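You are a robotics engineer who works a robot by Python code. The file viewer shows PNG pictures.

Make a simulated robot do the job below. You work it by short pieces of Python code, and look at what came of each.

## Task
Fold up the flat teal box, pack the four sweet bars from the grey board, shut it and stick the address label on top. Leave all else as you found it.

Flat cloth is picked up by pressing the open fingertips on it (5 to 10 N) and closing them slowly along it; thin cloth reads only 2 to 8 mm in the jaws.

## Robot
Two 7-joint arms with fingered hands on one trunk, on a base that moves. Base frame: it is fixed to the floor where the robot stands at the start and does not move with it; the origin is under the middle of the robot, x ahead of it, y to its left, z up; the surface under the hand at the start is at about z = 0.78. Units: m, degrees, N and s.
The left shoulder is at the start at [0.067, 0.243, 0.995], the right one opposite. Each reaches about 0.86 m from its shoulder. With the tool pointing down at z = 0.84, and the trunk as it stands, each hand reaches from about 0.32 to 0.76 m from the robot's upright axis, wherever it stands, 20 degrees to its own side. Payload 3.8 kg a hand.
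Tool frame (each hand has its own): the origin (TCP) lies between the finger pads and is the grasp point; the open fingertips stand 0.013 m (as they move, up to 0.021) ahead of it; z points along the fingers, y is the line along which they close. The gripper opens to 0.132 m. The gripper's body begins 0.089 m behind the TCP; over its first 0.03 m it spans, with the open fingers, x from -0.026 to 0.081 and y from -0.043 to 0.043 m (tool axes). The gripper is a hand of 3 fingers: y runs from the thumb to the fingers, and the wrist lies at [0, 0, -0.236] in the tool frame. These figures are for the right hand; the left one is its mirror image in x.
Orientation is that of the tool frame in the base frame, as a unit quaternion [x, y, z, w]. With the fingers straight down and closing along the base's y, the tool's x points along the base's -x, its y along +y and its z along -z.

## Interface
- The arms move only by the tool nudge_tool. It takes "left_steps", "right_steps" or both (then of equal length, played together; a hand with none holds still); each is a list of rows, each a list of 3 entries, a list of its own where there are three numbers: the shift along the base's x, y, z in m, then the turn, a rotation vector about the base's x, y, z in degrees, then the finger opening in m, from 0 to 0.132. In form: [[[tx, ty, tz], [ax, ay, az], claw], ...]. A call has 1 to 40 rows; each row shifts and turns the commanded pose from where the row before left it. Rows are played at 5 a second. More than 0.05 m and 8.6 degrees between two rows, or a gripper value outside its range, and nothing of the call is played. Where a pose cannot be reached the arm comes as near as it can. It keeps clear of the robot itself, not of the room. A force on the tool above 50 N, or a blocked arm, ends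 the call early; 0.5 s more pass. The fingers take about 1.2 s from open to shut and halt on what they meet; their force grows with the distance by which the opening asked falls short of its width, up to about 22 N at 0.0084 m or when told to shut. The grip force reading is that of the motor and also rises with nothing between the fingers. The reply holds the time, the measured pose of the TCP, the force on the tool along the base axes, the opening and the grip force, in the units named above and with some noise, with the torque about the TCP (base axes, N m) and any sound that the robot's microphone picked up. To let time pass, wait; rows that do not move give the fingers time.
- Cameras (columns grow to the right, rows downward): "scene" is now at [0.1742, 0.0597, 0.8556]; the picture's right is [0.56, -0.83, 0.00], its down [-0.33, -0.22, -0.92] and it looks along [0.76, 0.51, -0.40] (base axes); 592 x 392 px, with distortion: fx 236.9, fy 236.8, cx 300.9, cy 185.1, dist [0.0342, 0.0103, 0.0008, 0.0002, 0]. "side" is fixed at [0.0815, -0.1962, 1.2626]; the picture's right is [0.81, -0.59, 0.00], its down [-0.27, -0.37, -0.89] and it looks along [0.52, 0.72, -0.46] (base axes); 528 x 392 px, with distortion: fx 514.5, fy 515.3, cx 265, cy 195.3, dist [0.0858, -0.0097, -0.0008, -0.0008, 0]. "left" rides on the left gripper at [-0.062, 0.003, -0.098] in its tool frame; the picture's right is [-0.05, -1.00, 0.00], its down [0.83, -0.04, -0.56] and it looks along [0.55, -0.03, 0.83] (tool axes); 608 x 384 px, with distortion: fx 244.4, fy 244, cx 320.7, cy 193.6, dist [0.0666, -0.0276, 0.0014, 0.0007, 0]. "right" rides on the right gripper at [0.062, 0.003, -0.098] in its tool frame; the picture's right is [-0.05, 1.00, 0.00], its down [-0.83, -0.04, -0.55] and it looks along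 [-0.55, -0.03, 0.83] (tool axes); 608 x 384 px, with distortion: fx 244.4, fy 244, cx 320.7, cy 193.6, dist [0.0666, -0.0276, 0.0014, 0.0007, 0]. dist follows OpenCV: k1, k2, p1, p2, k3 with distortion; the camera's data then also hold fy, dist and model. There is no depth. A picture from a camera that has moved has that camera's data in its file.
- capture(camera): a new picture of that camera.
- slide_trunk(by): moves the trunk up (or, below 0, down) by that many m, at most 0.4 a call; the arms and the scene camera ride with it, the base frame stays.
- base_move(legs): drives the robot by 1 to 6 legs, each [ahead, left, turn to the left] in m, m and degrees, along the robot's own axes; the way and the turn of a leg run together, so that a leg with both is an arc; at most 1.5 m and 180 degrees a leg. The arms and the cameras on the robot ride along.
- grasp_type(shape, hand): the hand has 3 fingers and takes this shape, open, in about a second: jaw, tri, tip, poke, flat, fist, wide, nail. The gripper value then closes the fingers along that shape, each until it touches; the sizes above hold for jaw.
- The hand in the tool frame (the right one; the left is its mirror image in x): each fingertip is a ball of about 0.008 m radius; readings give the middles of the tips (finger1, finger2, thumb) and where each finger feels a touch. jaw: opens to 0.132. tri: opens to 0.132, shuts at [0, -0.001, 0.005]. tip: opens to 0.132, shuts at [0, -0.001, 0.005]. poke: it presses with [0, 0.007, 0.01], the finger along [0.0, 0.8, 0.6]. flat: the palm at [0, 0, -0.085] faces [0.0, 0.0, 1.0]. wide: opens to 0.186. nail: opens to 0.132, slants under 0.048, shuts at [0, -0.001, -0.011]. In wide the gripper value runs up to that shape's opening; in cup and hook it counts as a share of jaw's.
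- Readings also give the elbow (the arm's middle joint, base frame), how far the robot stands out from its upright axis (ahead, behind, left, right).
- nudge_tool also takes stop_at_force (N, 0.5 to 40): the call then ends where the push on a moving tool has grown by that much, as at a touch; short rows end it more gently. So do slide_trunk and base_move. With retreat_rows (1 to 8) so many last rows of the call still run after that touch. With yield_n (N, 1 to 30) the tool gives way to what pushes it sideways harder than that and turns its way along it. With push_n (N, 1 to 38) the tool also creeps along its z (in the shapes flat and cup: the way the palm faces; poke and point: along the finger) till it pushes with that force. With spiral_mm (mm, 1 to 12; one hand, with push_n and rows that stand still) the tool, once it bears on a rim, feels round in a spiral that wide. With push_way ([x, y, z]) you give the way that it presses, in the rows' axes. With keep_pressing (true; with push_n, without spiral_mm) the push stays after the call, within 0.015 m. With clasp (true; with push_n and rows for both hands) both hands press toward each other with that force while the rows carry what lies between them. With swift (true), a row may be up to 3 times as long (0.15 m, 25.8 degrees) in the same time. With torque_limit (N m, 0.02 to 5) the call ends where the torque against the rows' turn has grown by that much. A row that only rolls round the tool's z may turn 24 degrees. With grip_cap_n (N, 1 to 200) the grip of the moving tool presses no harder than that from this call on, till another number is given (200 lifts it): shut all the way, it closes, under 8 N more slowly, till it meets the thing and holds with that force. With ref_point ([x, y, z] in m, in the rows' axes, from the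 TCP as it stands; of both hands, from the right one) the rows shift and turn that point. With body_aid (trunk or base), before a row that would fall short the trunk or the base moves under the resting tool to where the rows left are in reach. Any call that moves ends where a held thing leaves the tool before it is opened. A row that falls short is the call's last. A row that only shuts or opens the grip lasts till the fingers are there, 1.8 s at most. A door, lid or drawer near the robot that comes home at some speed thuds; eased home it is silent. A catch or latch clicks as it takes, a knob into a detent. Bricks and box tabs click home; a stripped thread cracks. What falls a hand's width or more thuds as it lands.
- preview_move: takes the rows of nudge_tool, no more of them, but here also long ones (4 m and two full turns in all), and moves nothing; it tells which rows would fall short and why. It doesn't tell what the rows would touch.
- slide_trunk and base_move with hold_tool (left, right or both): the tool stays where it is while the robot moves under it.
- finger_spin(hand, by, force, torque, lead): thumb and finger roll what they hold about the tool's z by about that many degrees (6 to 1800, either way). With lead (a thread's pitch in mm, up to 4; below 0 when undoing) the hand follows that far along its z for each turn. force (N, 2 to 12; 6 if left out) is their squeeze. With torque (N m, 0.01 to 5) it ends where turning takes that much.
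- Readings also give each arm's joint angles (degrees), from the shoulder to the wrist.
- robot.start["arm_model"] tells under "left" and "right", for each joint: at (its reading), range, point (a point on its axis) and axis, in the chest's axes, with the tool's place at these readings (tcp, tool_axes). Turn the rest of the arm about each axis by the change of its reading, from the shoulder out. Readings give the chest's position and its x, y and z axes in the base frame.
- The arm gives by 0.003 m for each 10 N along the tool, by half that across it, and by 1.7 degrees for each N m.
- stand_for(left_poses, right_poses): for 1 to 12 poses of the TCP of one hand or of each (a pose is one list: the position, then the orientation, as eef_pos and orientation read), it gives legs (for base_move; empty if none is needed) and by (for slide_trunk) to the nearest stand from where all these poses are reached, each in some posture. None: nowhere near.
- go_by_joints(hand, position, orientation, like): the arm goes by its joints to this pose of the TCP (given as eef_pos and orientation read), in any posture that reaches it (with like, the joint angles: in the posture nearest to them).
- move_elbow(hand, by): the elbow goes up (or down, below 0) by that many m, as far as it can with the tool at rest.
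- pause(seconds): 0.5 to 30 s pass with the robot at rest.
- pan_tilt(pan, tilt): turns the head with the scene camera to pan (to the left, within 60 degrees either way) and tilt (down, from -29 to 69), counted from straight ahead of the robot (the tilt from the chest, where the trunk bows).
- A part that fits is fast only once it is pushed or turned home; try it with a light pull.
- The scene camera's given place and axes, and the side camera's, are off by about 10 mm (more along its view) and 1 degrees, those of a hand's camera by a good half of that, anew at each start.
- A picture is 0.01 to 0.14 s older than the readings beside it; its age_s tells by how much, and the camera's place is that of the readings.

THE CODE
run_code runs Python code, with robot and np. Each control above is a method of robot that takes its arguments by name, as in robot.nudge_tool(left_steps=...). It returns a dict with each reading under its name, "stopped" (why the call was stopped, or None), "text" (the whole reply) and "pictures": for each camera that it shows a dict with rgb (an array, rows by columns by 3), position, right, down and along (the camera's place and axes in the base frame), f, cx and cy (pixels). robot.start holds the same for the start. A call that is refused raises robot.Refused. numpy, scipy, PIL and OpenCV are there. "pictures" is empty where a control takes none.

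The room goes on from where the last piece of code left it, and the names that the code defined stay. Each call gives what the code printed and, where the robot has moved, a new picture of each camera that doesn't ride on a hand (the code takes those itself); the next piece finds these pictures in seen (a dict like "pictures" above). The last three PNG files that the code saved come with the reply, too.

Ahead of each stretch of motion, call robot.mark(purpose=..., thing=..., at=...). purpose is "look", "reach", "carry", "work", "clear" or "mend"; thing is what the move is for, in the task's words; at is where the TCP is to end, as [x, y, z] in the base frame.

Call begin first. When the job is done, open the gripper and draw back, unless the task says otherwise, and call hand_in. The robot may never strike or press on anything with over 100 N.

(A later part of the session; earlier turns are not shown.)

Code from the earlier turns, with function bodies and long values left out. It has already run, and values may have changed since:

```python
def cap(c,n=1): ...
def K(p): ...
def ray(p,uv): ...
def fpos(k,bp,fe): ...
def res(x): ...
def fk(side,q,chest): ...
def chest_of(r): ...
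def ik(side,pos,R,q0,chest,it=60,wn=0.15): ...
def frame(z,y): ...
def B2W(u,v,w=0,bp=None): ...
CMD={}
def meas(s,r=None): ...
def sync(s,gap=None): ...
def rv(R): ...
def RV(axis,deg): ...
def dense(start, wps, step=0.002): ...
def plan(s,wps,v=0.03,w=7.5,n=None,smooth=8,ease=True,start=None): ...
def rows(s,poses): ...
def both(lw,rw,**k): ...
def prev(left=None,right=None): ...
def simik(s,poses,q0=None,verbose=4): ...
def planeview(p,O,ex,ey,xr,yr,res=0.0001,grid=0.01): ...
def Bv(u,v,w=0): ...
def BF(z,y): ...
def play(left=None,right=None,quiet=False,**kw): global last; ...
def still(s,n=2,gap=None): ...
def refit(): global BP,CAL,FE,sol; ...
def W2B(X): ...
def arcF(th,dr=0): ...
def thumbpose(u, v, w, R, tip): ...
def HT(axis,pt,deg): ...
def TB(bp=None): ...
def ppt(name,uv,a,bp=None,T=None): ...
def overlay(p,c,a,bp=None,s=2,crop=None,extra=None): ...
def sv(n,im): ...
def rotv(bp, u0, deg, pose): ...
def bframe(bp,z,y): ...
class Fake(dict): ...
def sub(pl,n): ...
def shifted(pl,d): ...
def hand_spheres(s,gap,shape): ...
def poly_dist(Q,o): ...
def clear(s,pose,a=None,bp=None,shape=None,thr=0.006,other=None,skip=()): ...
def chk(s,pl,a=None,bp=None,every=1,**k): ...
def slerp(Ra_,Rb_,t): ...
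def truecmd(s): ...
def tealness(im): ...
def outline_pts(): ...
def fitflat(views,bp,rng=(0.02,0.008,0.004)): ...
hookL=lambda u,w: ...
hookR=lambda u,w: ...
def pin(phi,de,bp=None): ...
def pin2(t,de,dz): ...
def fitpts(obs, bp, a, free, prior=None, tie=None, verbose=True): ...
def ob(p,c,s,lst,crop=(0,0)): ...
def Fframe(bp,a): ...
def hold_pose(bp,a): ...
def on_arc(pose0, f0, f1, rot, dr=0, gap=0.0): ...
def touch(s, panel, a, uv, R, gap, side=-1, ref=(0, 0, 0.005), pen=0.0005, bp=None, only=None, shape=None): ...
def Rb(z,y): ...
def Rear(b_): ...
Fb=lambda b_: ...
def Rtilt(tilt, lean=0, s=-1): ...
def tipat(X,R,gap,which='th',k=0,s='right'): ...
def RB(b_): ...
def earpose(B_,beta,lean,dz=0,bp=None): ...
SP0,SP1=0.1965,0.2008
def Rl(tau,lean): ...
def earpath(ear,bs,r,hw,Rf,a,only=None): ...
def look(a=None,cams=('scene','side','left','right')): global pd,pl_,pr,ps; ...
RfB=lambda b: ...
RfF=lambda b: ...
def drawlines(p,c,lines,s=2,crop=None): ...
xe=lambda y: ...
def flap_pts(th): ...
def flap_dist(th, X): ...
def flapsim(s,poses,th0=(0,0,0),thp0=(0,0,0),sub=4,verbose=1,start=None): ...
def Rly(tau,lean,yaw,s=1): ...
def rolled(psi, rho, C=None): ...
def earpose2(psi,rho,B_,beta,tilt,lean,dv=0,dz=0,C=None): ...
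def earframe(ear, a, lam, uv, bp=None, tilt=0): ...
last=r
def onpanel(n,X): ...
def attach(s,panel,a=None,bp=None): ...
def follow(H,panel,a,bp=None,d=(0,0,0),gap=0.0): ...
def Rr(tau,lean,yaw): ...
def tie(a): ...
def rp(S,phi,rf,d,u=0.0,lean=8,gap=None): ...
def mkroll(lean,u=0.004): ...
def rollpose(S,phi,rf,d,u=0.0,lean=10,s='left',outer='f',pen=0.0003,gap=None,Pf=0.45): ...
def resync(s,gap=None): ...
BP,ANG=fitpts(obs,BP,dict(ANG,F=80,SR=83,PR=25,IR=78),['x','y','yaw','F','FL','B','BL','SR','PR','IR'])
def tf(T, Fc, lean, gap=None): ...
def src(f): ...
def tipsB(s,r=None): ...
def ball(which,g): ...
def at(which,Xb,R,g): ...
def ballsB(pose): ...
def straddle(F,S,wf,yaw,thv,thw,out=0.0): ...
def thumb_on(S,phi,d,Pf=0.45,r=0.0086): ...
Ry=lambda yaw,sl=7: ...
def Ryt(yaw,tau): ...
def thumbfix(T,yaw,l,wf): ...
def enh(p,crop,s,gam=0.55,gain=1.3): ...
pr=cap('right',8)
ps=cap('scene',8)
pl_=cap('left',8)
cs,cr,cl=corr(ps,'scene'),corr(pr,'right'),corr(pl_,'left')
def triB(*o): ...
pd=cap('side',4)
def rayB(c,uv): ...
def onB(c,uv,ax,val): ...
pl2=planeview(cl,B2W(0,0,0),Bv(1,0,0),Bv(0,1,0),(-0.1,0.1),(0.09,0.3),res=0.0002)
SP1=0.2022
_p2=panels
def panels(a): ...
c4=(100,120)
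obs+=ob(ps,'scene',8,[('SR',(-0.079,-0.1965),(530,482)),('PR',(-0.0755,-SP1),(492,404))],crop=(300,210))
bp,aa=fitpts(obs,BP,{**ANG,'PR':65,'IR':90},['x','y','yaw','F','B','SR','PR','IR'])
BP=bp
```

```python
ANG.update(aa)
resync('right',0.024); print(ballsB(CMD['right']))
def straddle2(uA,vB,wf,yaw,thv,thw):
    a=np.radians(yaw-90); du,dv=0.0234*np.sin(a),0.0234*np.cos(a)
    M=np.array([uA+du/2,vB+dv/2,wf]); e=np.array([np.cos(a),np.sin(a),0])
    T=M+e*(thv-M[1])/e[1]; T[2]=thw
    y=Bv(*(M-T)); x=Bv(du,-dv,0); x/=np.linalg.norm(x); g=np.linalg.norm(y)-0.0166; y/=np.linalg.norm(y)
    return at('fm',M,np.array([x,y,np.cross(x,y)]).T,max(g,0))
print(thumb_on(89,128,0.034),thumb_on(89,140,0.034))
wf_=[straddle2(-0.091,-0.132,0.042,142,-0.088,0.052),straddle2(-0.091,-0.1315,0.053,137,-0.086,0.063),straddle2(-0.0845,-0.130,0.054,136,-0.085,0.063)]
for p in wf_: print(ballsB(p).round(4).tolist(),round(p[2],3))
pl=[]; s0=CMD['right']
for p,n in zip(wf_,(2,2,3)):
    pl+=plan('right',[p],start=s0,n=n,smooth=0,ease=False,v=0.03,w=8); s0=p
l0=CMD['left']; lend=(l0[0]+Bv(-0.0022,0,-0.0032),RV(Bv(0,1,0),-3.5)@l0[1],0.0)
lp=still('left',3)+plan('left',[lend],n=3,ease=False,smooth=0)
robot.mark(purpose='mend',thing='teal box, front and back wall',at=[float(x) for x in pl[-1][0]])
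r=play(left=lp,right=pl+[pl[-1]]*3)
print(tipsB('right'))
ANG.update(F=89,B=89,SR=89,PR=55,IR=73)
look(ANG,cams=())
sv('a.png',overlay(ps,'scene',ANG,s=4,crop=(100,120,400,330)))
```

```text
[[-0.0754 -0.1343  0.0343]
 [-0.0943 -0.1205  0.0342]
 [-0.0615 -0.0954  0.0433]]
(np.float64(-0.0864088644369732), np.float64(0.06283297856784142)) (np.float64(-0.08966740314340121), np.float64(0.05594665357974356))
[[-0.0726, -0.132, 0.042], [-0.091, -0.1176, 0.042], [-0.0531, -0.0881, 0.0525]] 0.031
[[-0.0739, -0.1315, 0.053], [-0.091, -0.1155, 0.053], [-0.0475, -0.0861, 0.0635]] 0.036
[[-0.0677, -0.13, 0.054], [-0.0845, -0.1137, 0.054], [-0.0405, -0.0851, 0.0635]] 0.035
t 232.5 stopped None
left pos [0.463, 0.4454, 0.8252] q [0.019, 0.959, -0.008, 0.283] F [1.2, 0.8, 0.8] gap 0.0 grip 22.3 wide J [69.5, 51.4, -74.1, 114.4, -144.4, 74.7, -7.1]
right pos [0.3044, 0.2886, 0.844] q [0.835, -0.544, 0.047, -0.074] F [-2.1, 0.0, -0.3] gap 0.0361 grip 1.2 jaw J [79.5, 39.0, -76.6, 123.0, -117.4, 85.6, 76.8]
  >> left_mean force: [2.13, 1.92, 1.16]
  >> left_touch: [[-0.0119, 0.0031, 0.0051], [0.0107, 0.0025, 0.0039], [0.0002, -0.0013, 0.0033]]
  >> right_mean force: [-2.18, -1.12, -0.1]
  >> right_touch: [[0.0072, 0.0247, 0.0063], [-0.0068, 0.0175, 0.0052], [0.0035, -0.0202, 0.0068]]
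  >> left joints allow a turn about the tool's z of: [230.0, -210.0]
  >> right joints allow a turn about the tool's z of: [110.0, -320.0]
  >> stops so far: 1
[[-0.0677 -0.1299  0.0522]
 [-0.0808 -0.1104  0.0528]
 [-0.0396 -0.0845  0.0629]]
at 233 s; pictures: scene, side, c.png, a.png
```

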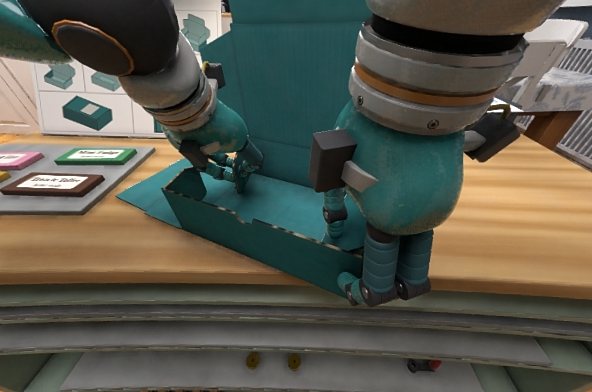

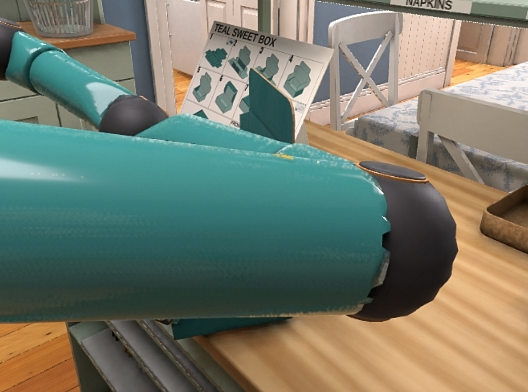

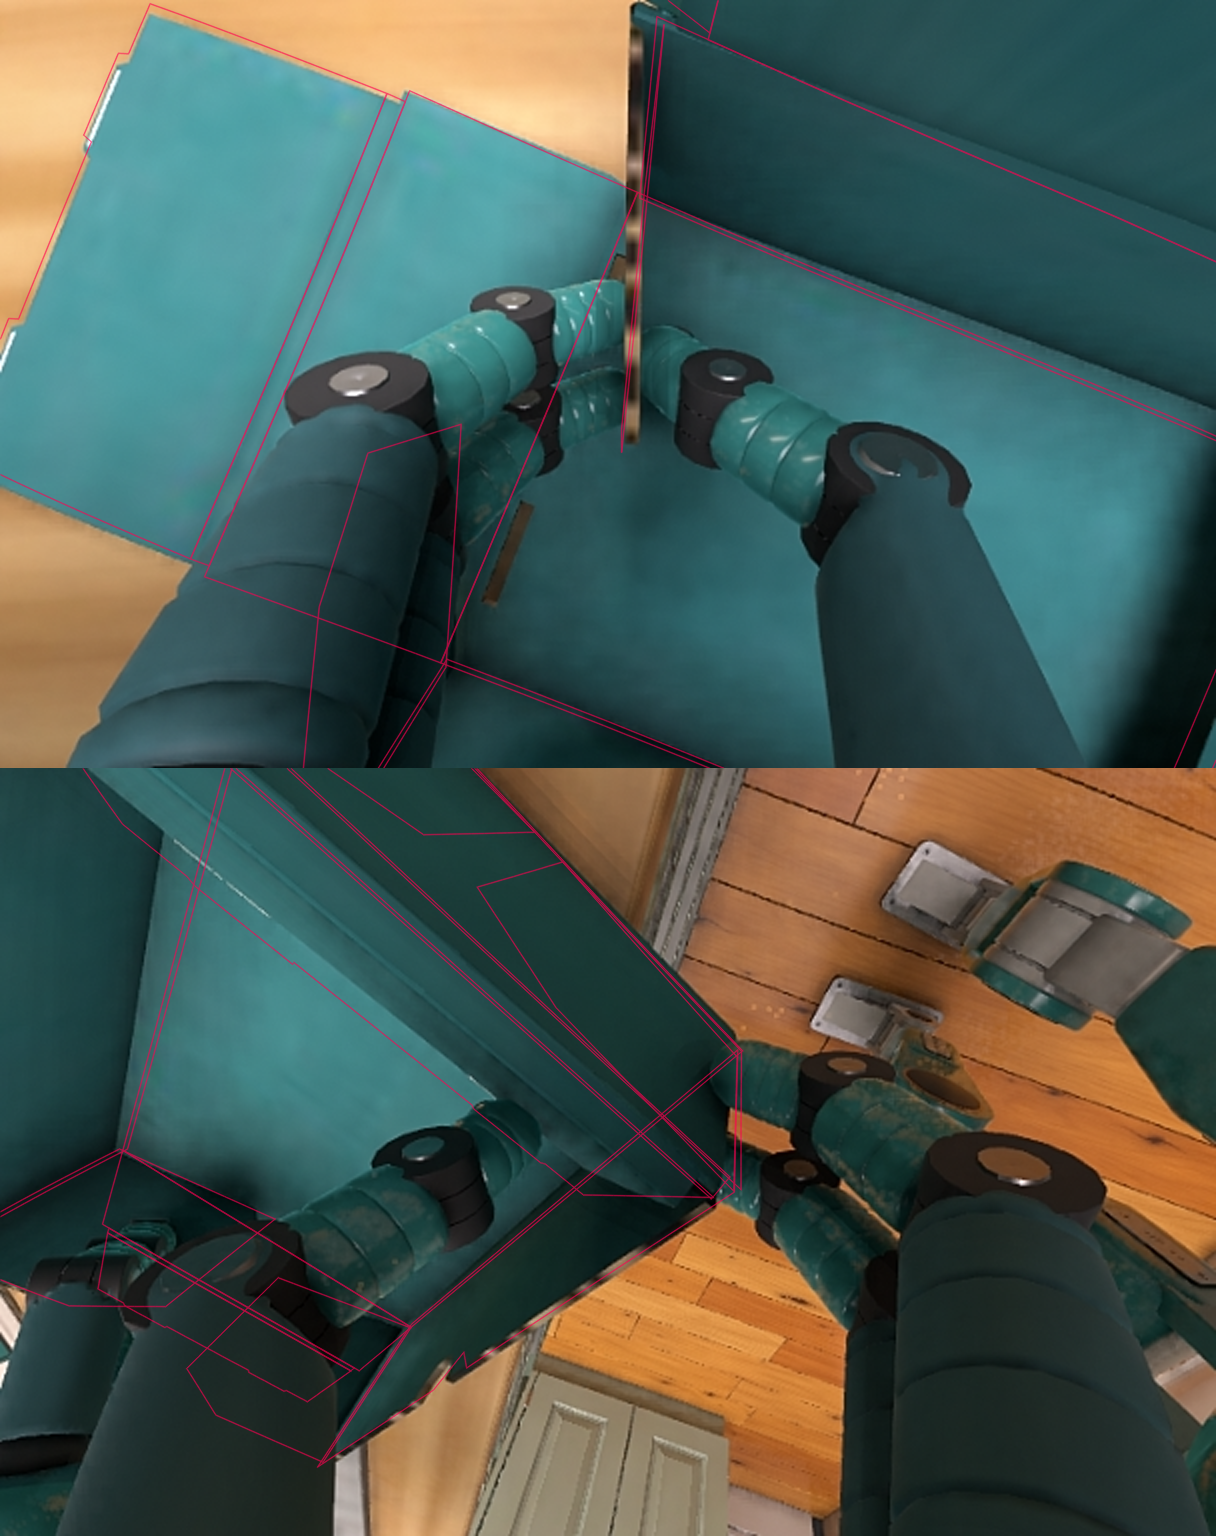

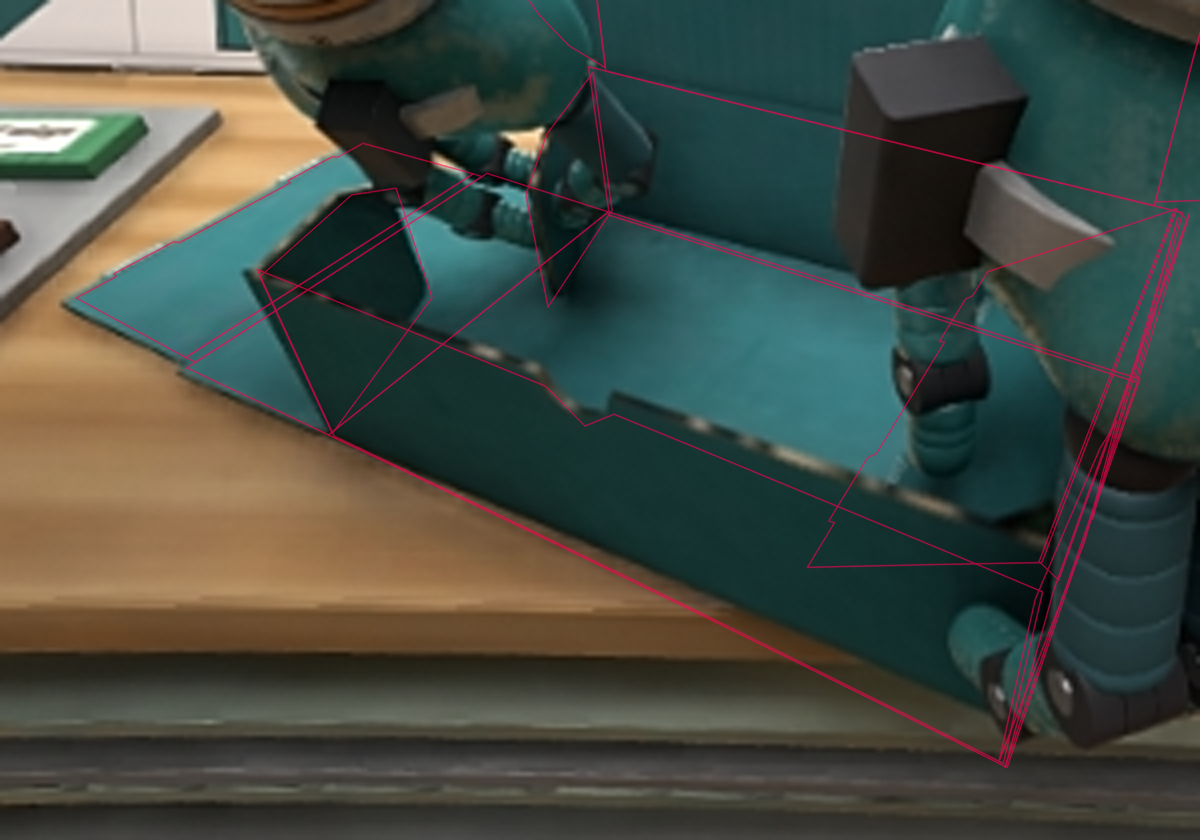

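```python
obs=ob(ps,'scene',4,[('IL',(-0.072,0.2738),(62,304)),('SL',(-0.079,0.1965),(177,373)),('bot',(-0.079,0.1222),(325,432)),('F',(-0.1527,0.121),(248,272)),('F',(-0.1527,-0.011),(613,397)),('B',(0.1535,0.121),(592,63))],crop=c4)
obs+=ob(pl_,'left',2,[('SL',(0.079,0.1965),(405,92)),('bot',(0.079,0.1222),(624,184)),('IL',(0.072,0.2738),(151,14))])
obs+=ob(pr,'right',2,[('F',(-0.1527,-0.011),(452,612)),('F',(-0.1527,0.121),(325,690)),('bot',(0.079,0.121),(118,384)),('bot',(-0.079,0.121),(405,560))])
pd=cap('side',3)
obs+=ob(pd,'side',1,[('bot',(-0.079,-0.1222),(175,338)),('bot',(0.079,-0.1222),(289,320))])
bp,aa=fitpts(obs,BP,ANG,['x','y','z','yaw','roll','pitch','F','B','SL'])
sv('a.png',overlay(ps,'scene',aa,bp,s=4,crop=(100,120,400,330))); sv('c.png',overlay(pr,'right',aa,bp,s=3,crop=(0,0,450,384)));sv('b.png',overlay(pd,'side',aa,bp,s=4,crop=(130,60,330,360)))
```

```text
bp [ 0.402   0.3629  0.7827 -0.3723] yaw -21.33 {'F': 86.1, 'B': 83.7, 'Lid': -0.5, 'FR': 88.0, 'FL': 70.9, 'BR': 88.0, 'BL': 107.0, 'SR': 89.0, 'SL': 0.1, 'PR': 55.0, 'IR': 73.0, 'pitch': 0.8, 'roll': -1.2}
 resid [2.8 2.3 1.  1.2 1.7 0.7 2.2 0.9 0.7 1.2 7.2 2.6 1.7 1.2 2.5]
at 233 s; pictures: a.png, c.png, b.png
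```

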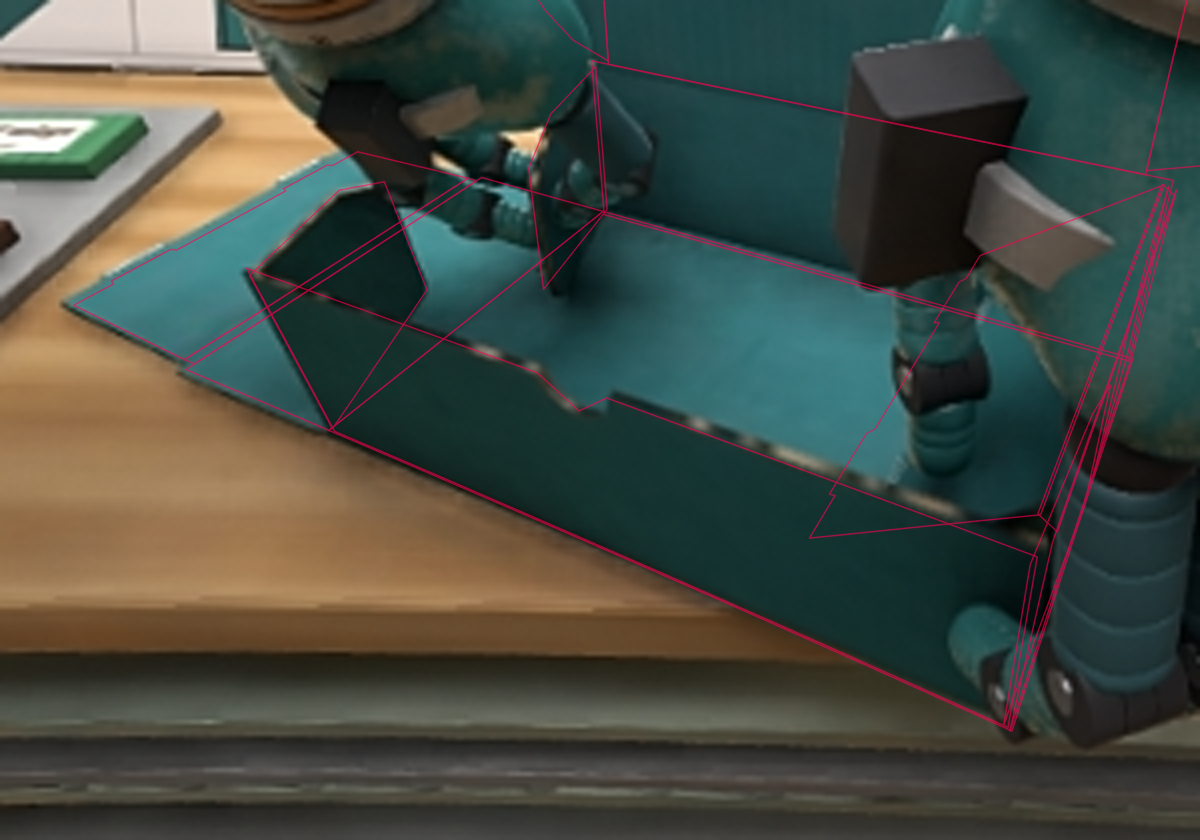

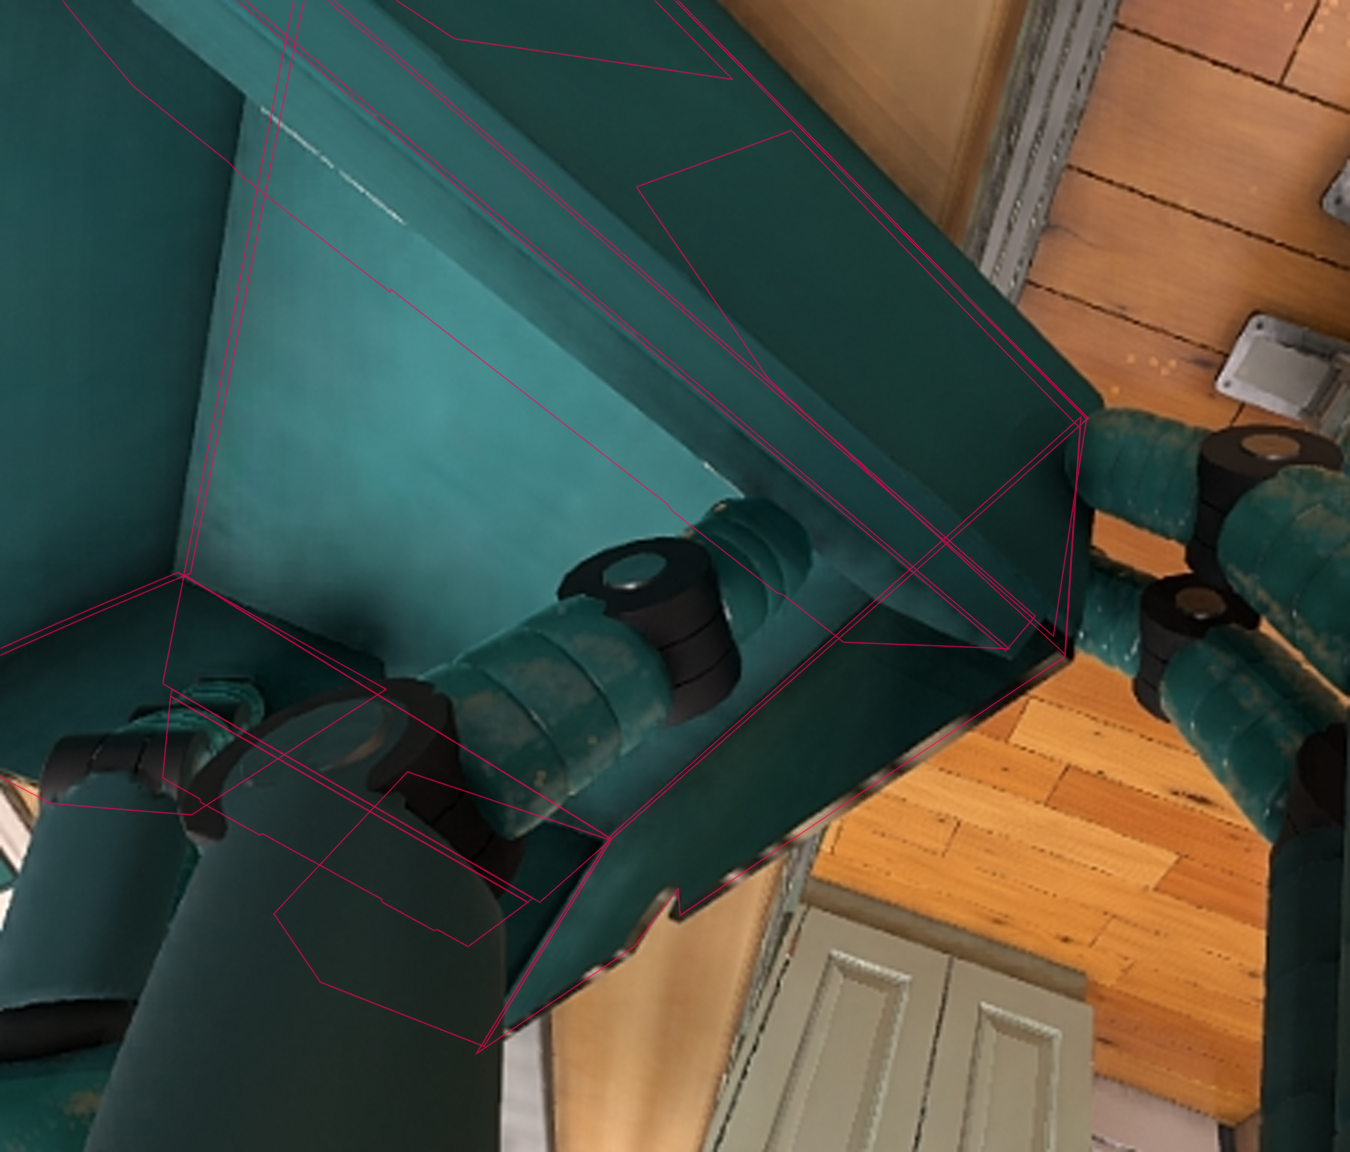

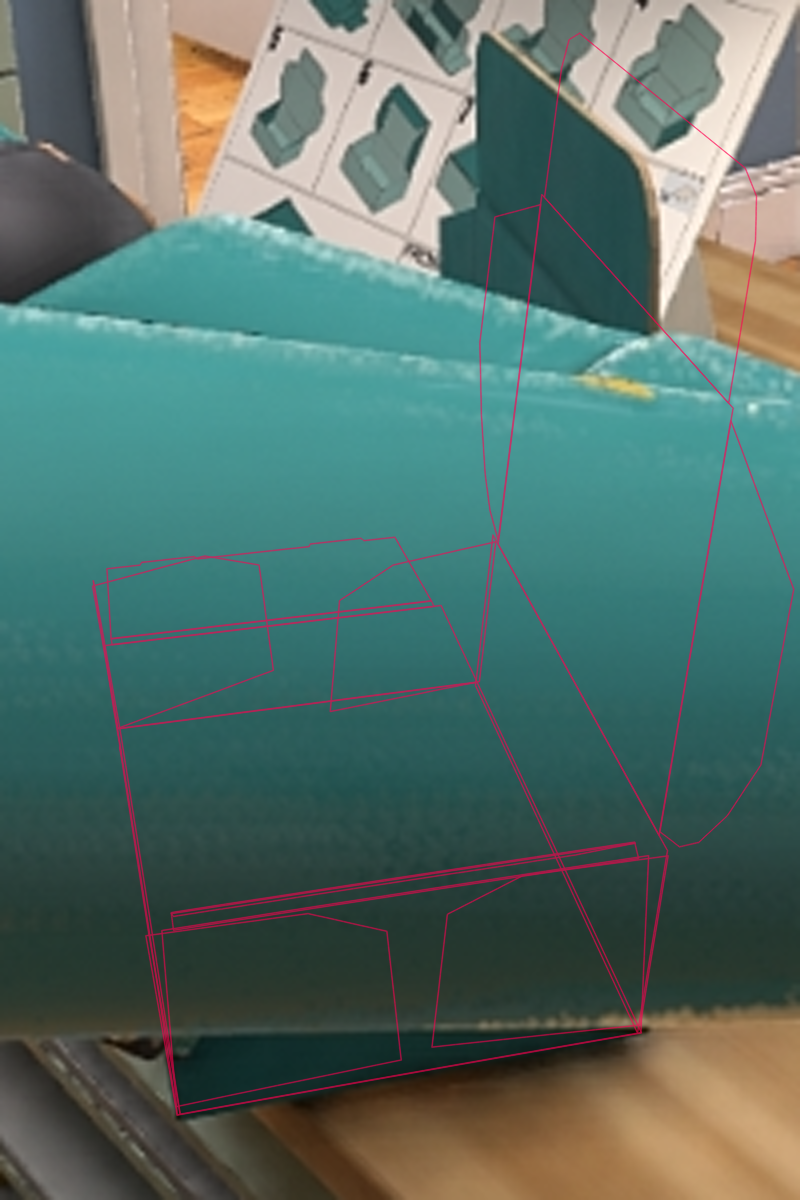

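```python
wg=[straddle2(-0.0838,-0.130,0.048,136,-0.087,0.057),straddle2(-0.083,-0.130,0.046,137,-0.094,0.051),straddle2(-0.083,-0.130,0.045,139,-0.102,0.047),straddle2(-0.083,-0.130,0.044,141,-0.109,0.045)]
for p in wg: print(ballsB(p).round(4).tolist(),round(p[2],3))
pl=[]; s0=CMD['right']
for p,n in zip(wg,(2,2,2,2)):
    pl+=plan('right',[p],start=s0,n=n,smooth=0,ease=False,v=0.03,w=8); s0=p
robot.mark(purpose='work',thing='teal box, right inner wall',at=[float(x) for x in pl[-1][0]])
r=play(right=pl+[pl[-1]]*3,stop_at_force=16)
print(tipsB('right'))
ANG.update(F=87,B=90,SR=90,PR=85,IR=90,pitch=0,roll=0)
look(ANG,cams=())
sv('a.png',overlay(ps,'scene',ANG,s=4,crop=(100,120,400,330)))
```

```text
[[-0.067, -0.13, 0.048], [-0.0838, -0.1137, 0.048], [-0.0418, -0.0871, 0.0575]] 0.033
[[-0.0659, -0.13, 0.046], [-0.083, -0.114, 0.046], [-0.0484, -0.094, 0.0515]] 0.022
[[-0.0653, -0.13, 0.045], [-0.083, -0.1146, 0.045], [-0.0565, -0.102, 0.0475]] 0.01
[[-0.0648, -0.13, 0.044], [-0.083, -0.1153, 0.044], [-0.0629, -0.109, 0.0455]] 0.001
t 235.1 stopped None
right pos [0.2909, 0.2808, 0.8312] q [0.859, -0.511, 0.013, -0.025] F [1.1, -0.3, 1.6] gap 0.009 grip 21.7 jaw J [79.1, 38.4, -77.3, 119.7, -111.2, 85.6, 69.3]
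  >> left_mean force: [-0.26, -0.13, 0.54]
  >> left_touch: [[-0.0114, 0.0022, 0.0053], [0.0119, 0.002, 0.0049], [-0.0005, -0.0009, 0.003]]
  >> right_mean force: [1.24, 0.15, 0.92]
  >> right_touch: [[0.0082, 0.008, 0.0039], [-0.007, -0.001, 0.003], [-0.0008, -0.0035, 0.0013]]
  >> right joints allow a turn about the tool's z of: [120.0, -250.0]
  >> stops so far: 1
[[-0.0655 -0.132   0.0446]
 [-0.0782 -0.1103  0.0465]
 [-0.0626 -0.1092  0.0487]]
at 235 s; pictures: scene, side, c.png, a.png
```

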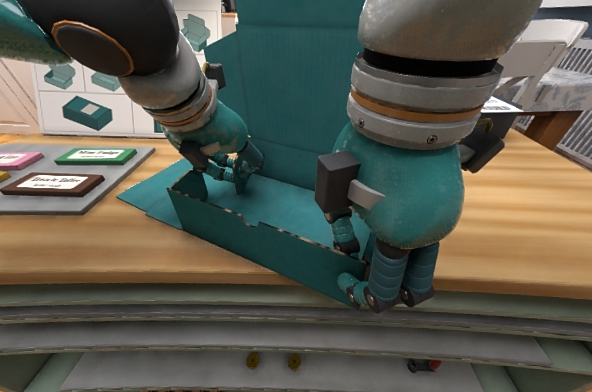

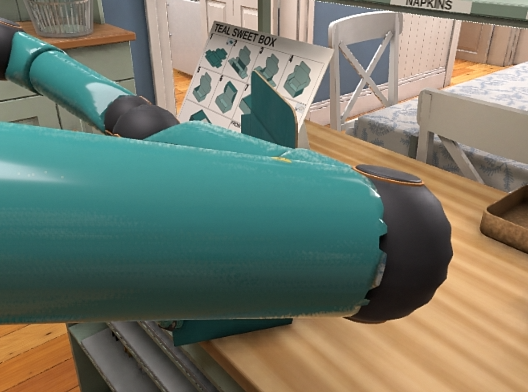

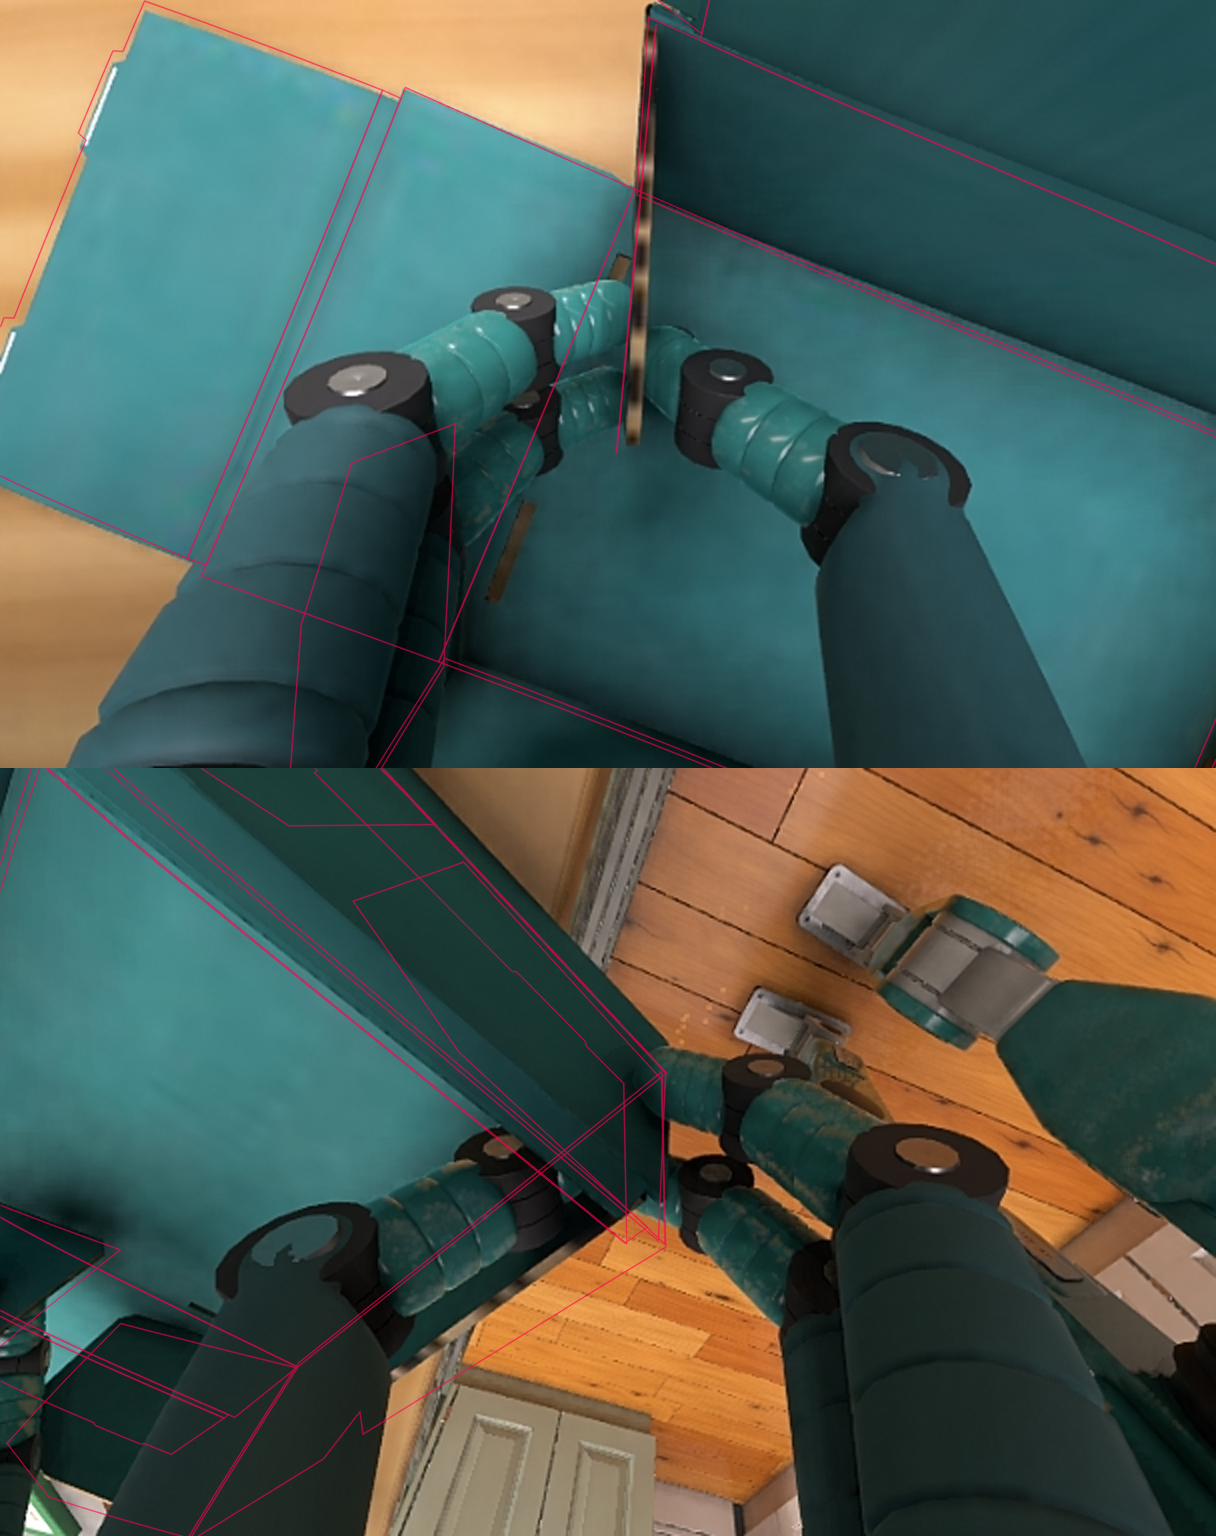

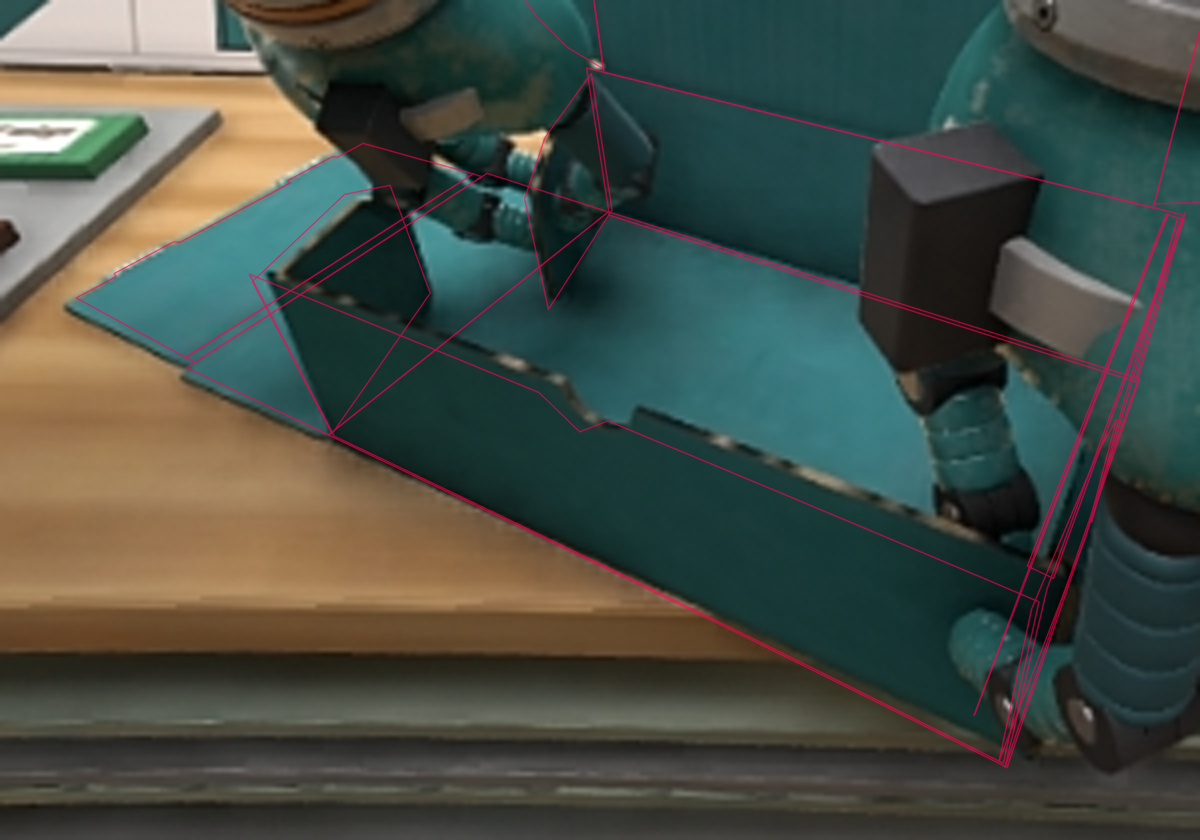

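```python
pr=cap('right',8); ps=cap('scene',8); pl_=cap('left',8)
sv('a.png',enh(pr,(200,90,400,290),5)); sv('b.png',enh(ps,(310,200,400,320),9)); sv('c.png',enh(pl_,(548,300,608,384),8))
print(last['text'])
```

```text
time: 235.1
left_eef_pos: [0.4611, 0.4444, 0.8243]
left_orientation: [0.022, 0.959, -0.008, 0.282]
left_contact_force: [-0.5, -0.1, 0.4]
left_mean force: [-0.26, -0.13, 0.54]
left_ft_torque: [0.04, 0.04, -0.04]
left_finger_gap: 0.0001
left_grasp_force: 22.4
left_shape: wide
left_fingertips: [[-0.0118, 0.0068, 0.0034], [0.0117, 0.0067, 0.0045], [0.0005, -0.0069, 0.003]]
left_touch: [[-0.0114, 0.0022, 0.0053], [0.0119, 0.002, 0.0049], [-0.0005, -0.0009, 0.003]]
left_joint angles: [69.5, 51.4, -74.1, 114.4, -144.4, 74.6, -7.2]
left_elbow: [0.2467, 0.7315, 1.0815]
right_eef_pos: [0.2909, 0.2808, 0.8312]
right_orientation: [0.859, -0.511, 0.013, -0.025]
right_contact_force: [1.1, -0.3, 1.6]
right_mean force: [1.24, 0.15, 0.92]
right_ft_torque: [-0.04, 0.01, -0.09]
right_finger_gap: 0.009
right_grasp_force: 21.7
right_shape: jaw
right_fingertips: [[0.0121, 0.0119, 0.0039], [-0.0115, 0.0029, 0.0026], [0.0, -0.0079, 0.0009]]
right_touch: [[0.0082, 0.008, 0.0039], [-0.007, -0.001, 0.003], [-0.0008, -0.0035, 0.0013]]
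right_joint angles: [79.1, 38.4, -77.3, 119.7, -111.2, 85.6, 69.3]
right_elbow: [0.2898, -0.024, 1.0923]
right joints allow a turn about the tool's z of: [120.0, -250.0]
trunk travel left (down, up): [-0.465, 0.017]
robot x, y, heading: [-0.0456, 0.3154, 0.4]
stands out: [0.532, 0.28, 0.48, 0.398]
chest position: [-0.048, 0.3154, 1.1693]
chest axes: [[0.9793, 0.0019, -0.2022], [-0.002, 1.0, 0.0], [0.2022, 0.0004, 0.9793]]
head pan, tilt: [4.9, 37.9]
stops so far: 1
at 235 s; pictures: a.png, b.png, c.png
```

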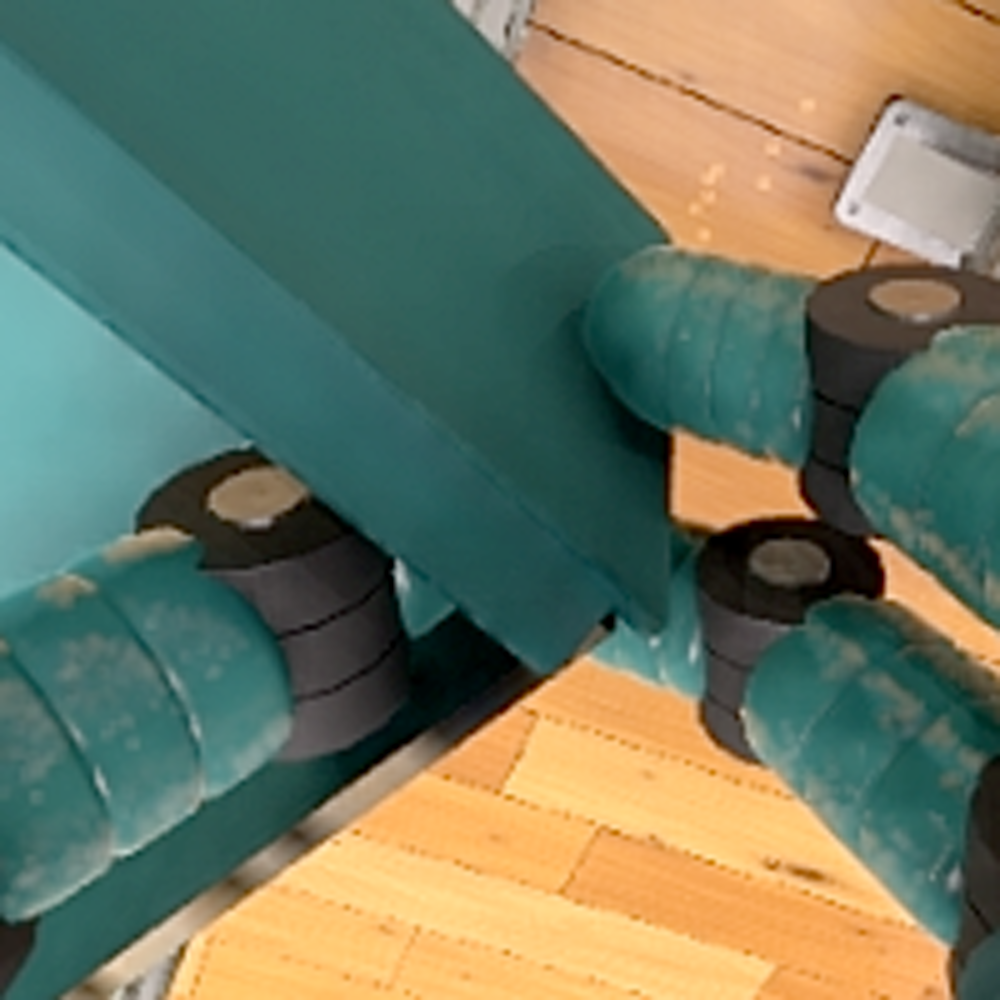

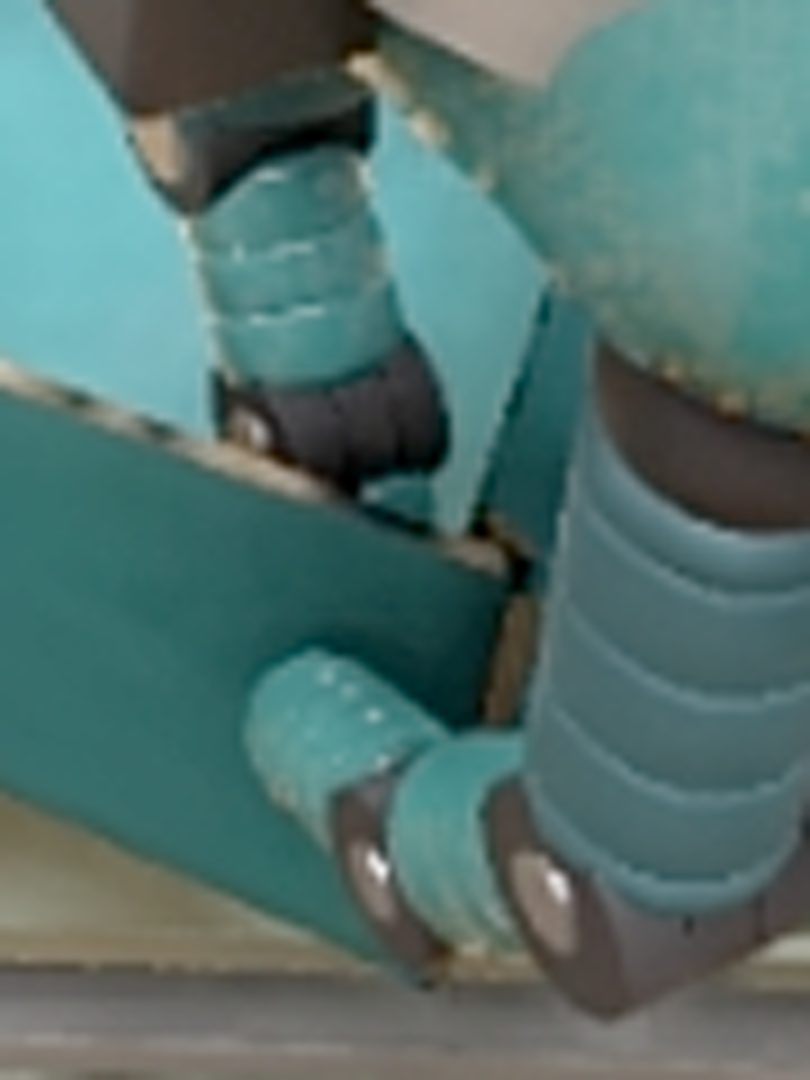

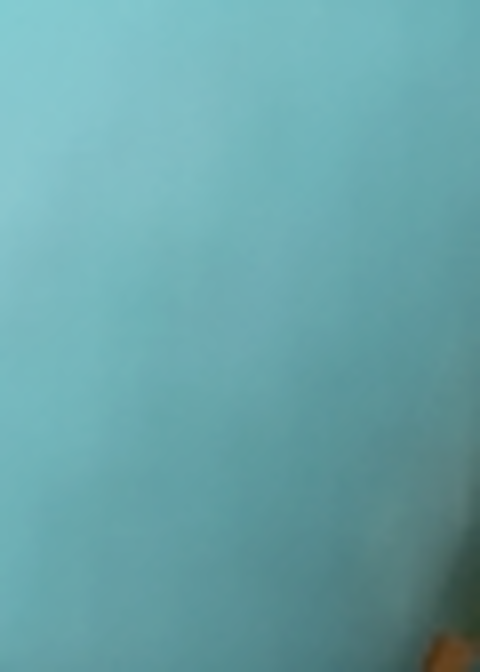

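```python
p0,R0_,_=CMD['right']
pe=(p0+Bv(0.004,0,-0.020),RV((0,0,1),-3)@R0_,0.0)
pl=plan('right',[pe],n=6,smooth=0,ease=False)
pl=[[p,R,0.0] for p,R,g in pl]
robot.mark(purpose='work',thing='teal box, right inner wall',at=[float(x) for x in pe[0]])
r=play(right=pl+[pl[-1]]*2,stop_at_force=32)
print(tipsB('right'),r['left_contact_force'])
pr=cap('right',4); ps=cap('scene',4); pl_=cap('left',4)
sv('a.png',enh(pr,(200,90,400,340),4)); sv('b.png',overlay(ps,'scene',ANG,s=4,crop=(100,120,400,330))); sv('c.png',enh(pl_,(548,300,608,384),8))
```

```text
t 237.0 stopped stopped in row 7 (right hand): the force on the tool changed by as much as was asked; the commanded pose now lies on the row's line, as far along as the tool got
right pos [0.2914, 0.2814, 0.8275] q [0.851, -0.525, 0.01, -0.025] F [-1.7, -0.5, 5.3] gap 0.0105 grip 21.6 jaw J [78.6, 38.2, -77.0, 119.1, -111.4, 85.6, 70.6]
  >> left_touch: [[-0.0113, 0.0018, 0.0043], [0.0124, 0.002, 0.0051], [-0.0009, -0.0007, 0.0036]]
  >> right_touch: [[0.0077, 0.0094, 0.0045], [-0.0074, -0.0002, 0.0053], [-0.0012, -0.0013, 0.0]]
  >> right joints allow a turn about the tool's z of: [120.0, -250.0]
  >> stops so far: 1
  >> stopped in row 7 (right hand): the force on the tool changed by as much as was asked; the commanded pose now lies on the row's line, as far along as the tool got
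[[-0.066  -0.1308  0.0424]
 [-0.0779 -0.1092  0.0429]
 [-0.0636 -0.11    0.0461]] [-0.9, 0.1, 0.7]
at 237 s; pictures: scene, side, a.png, b.png, c.png
```

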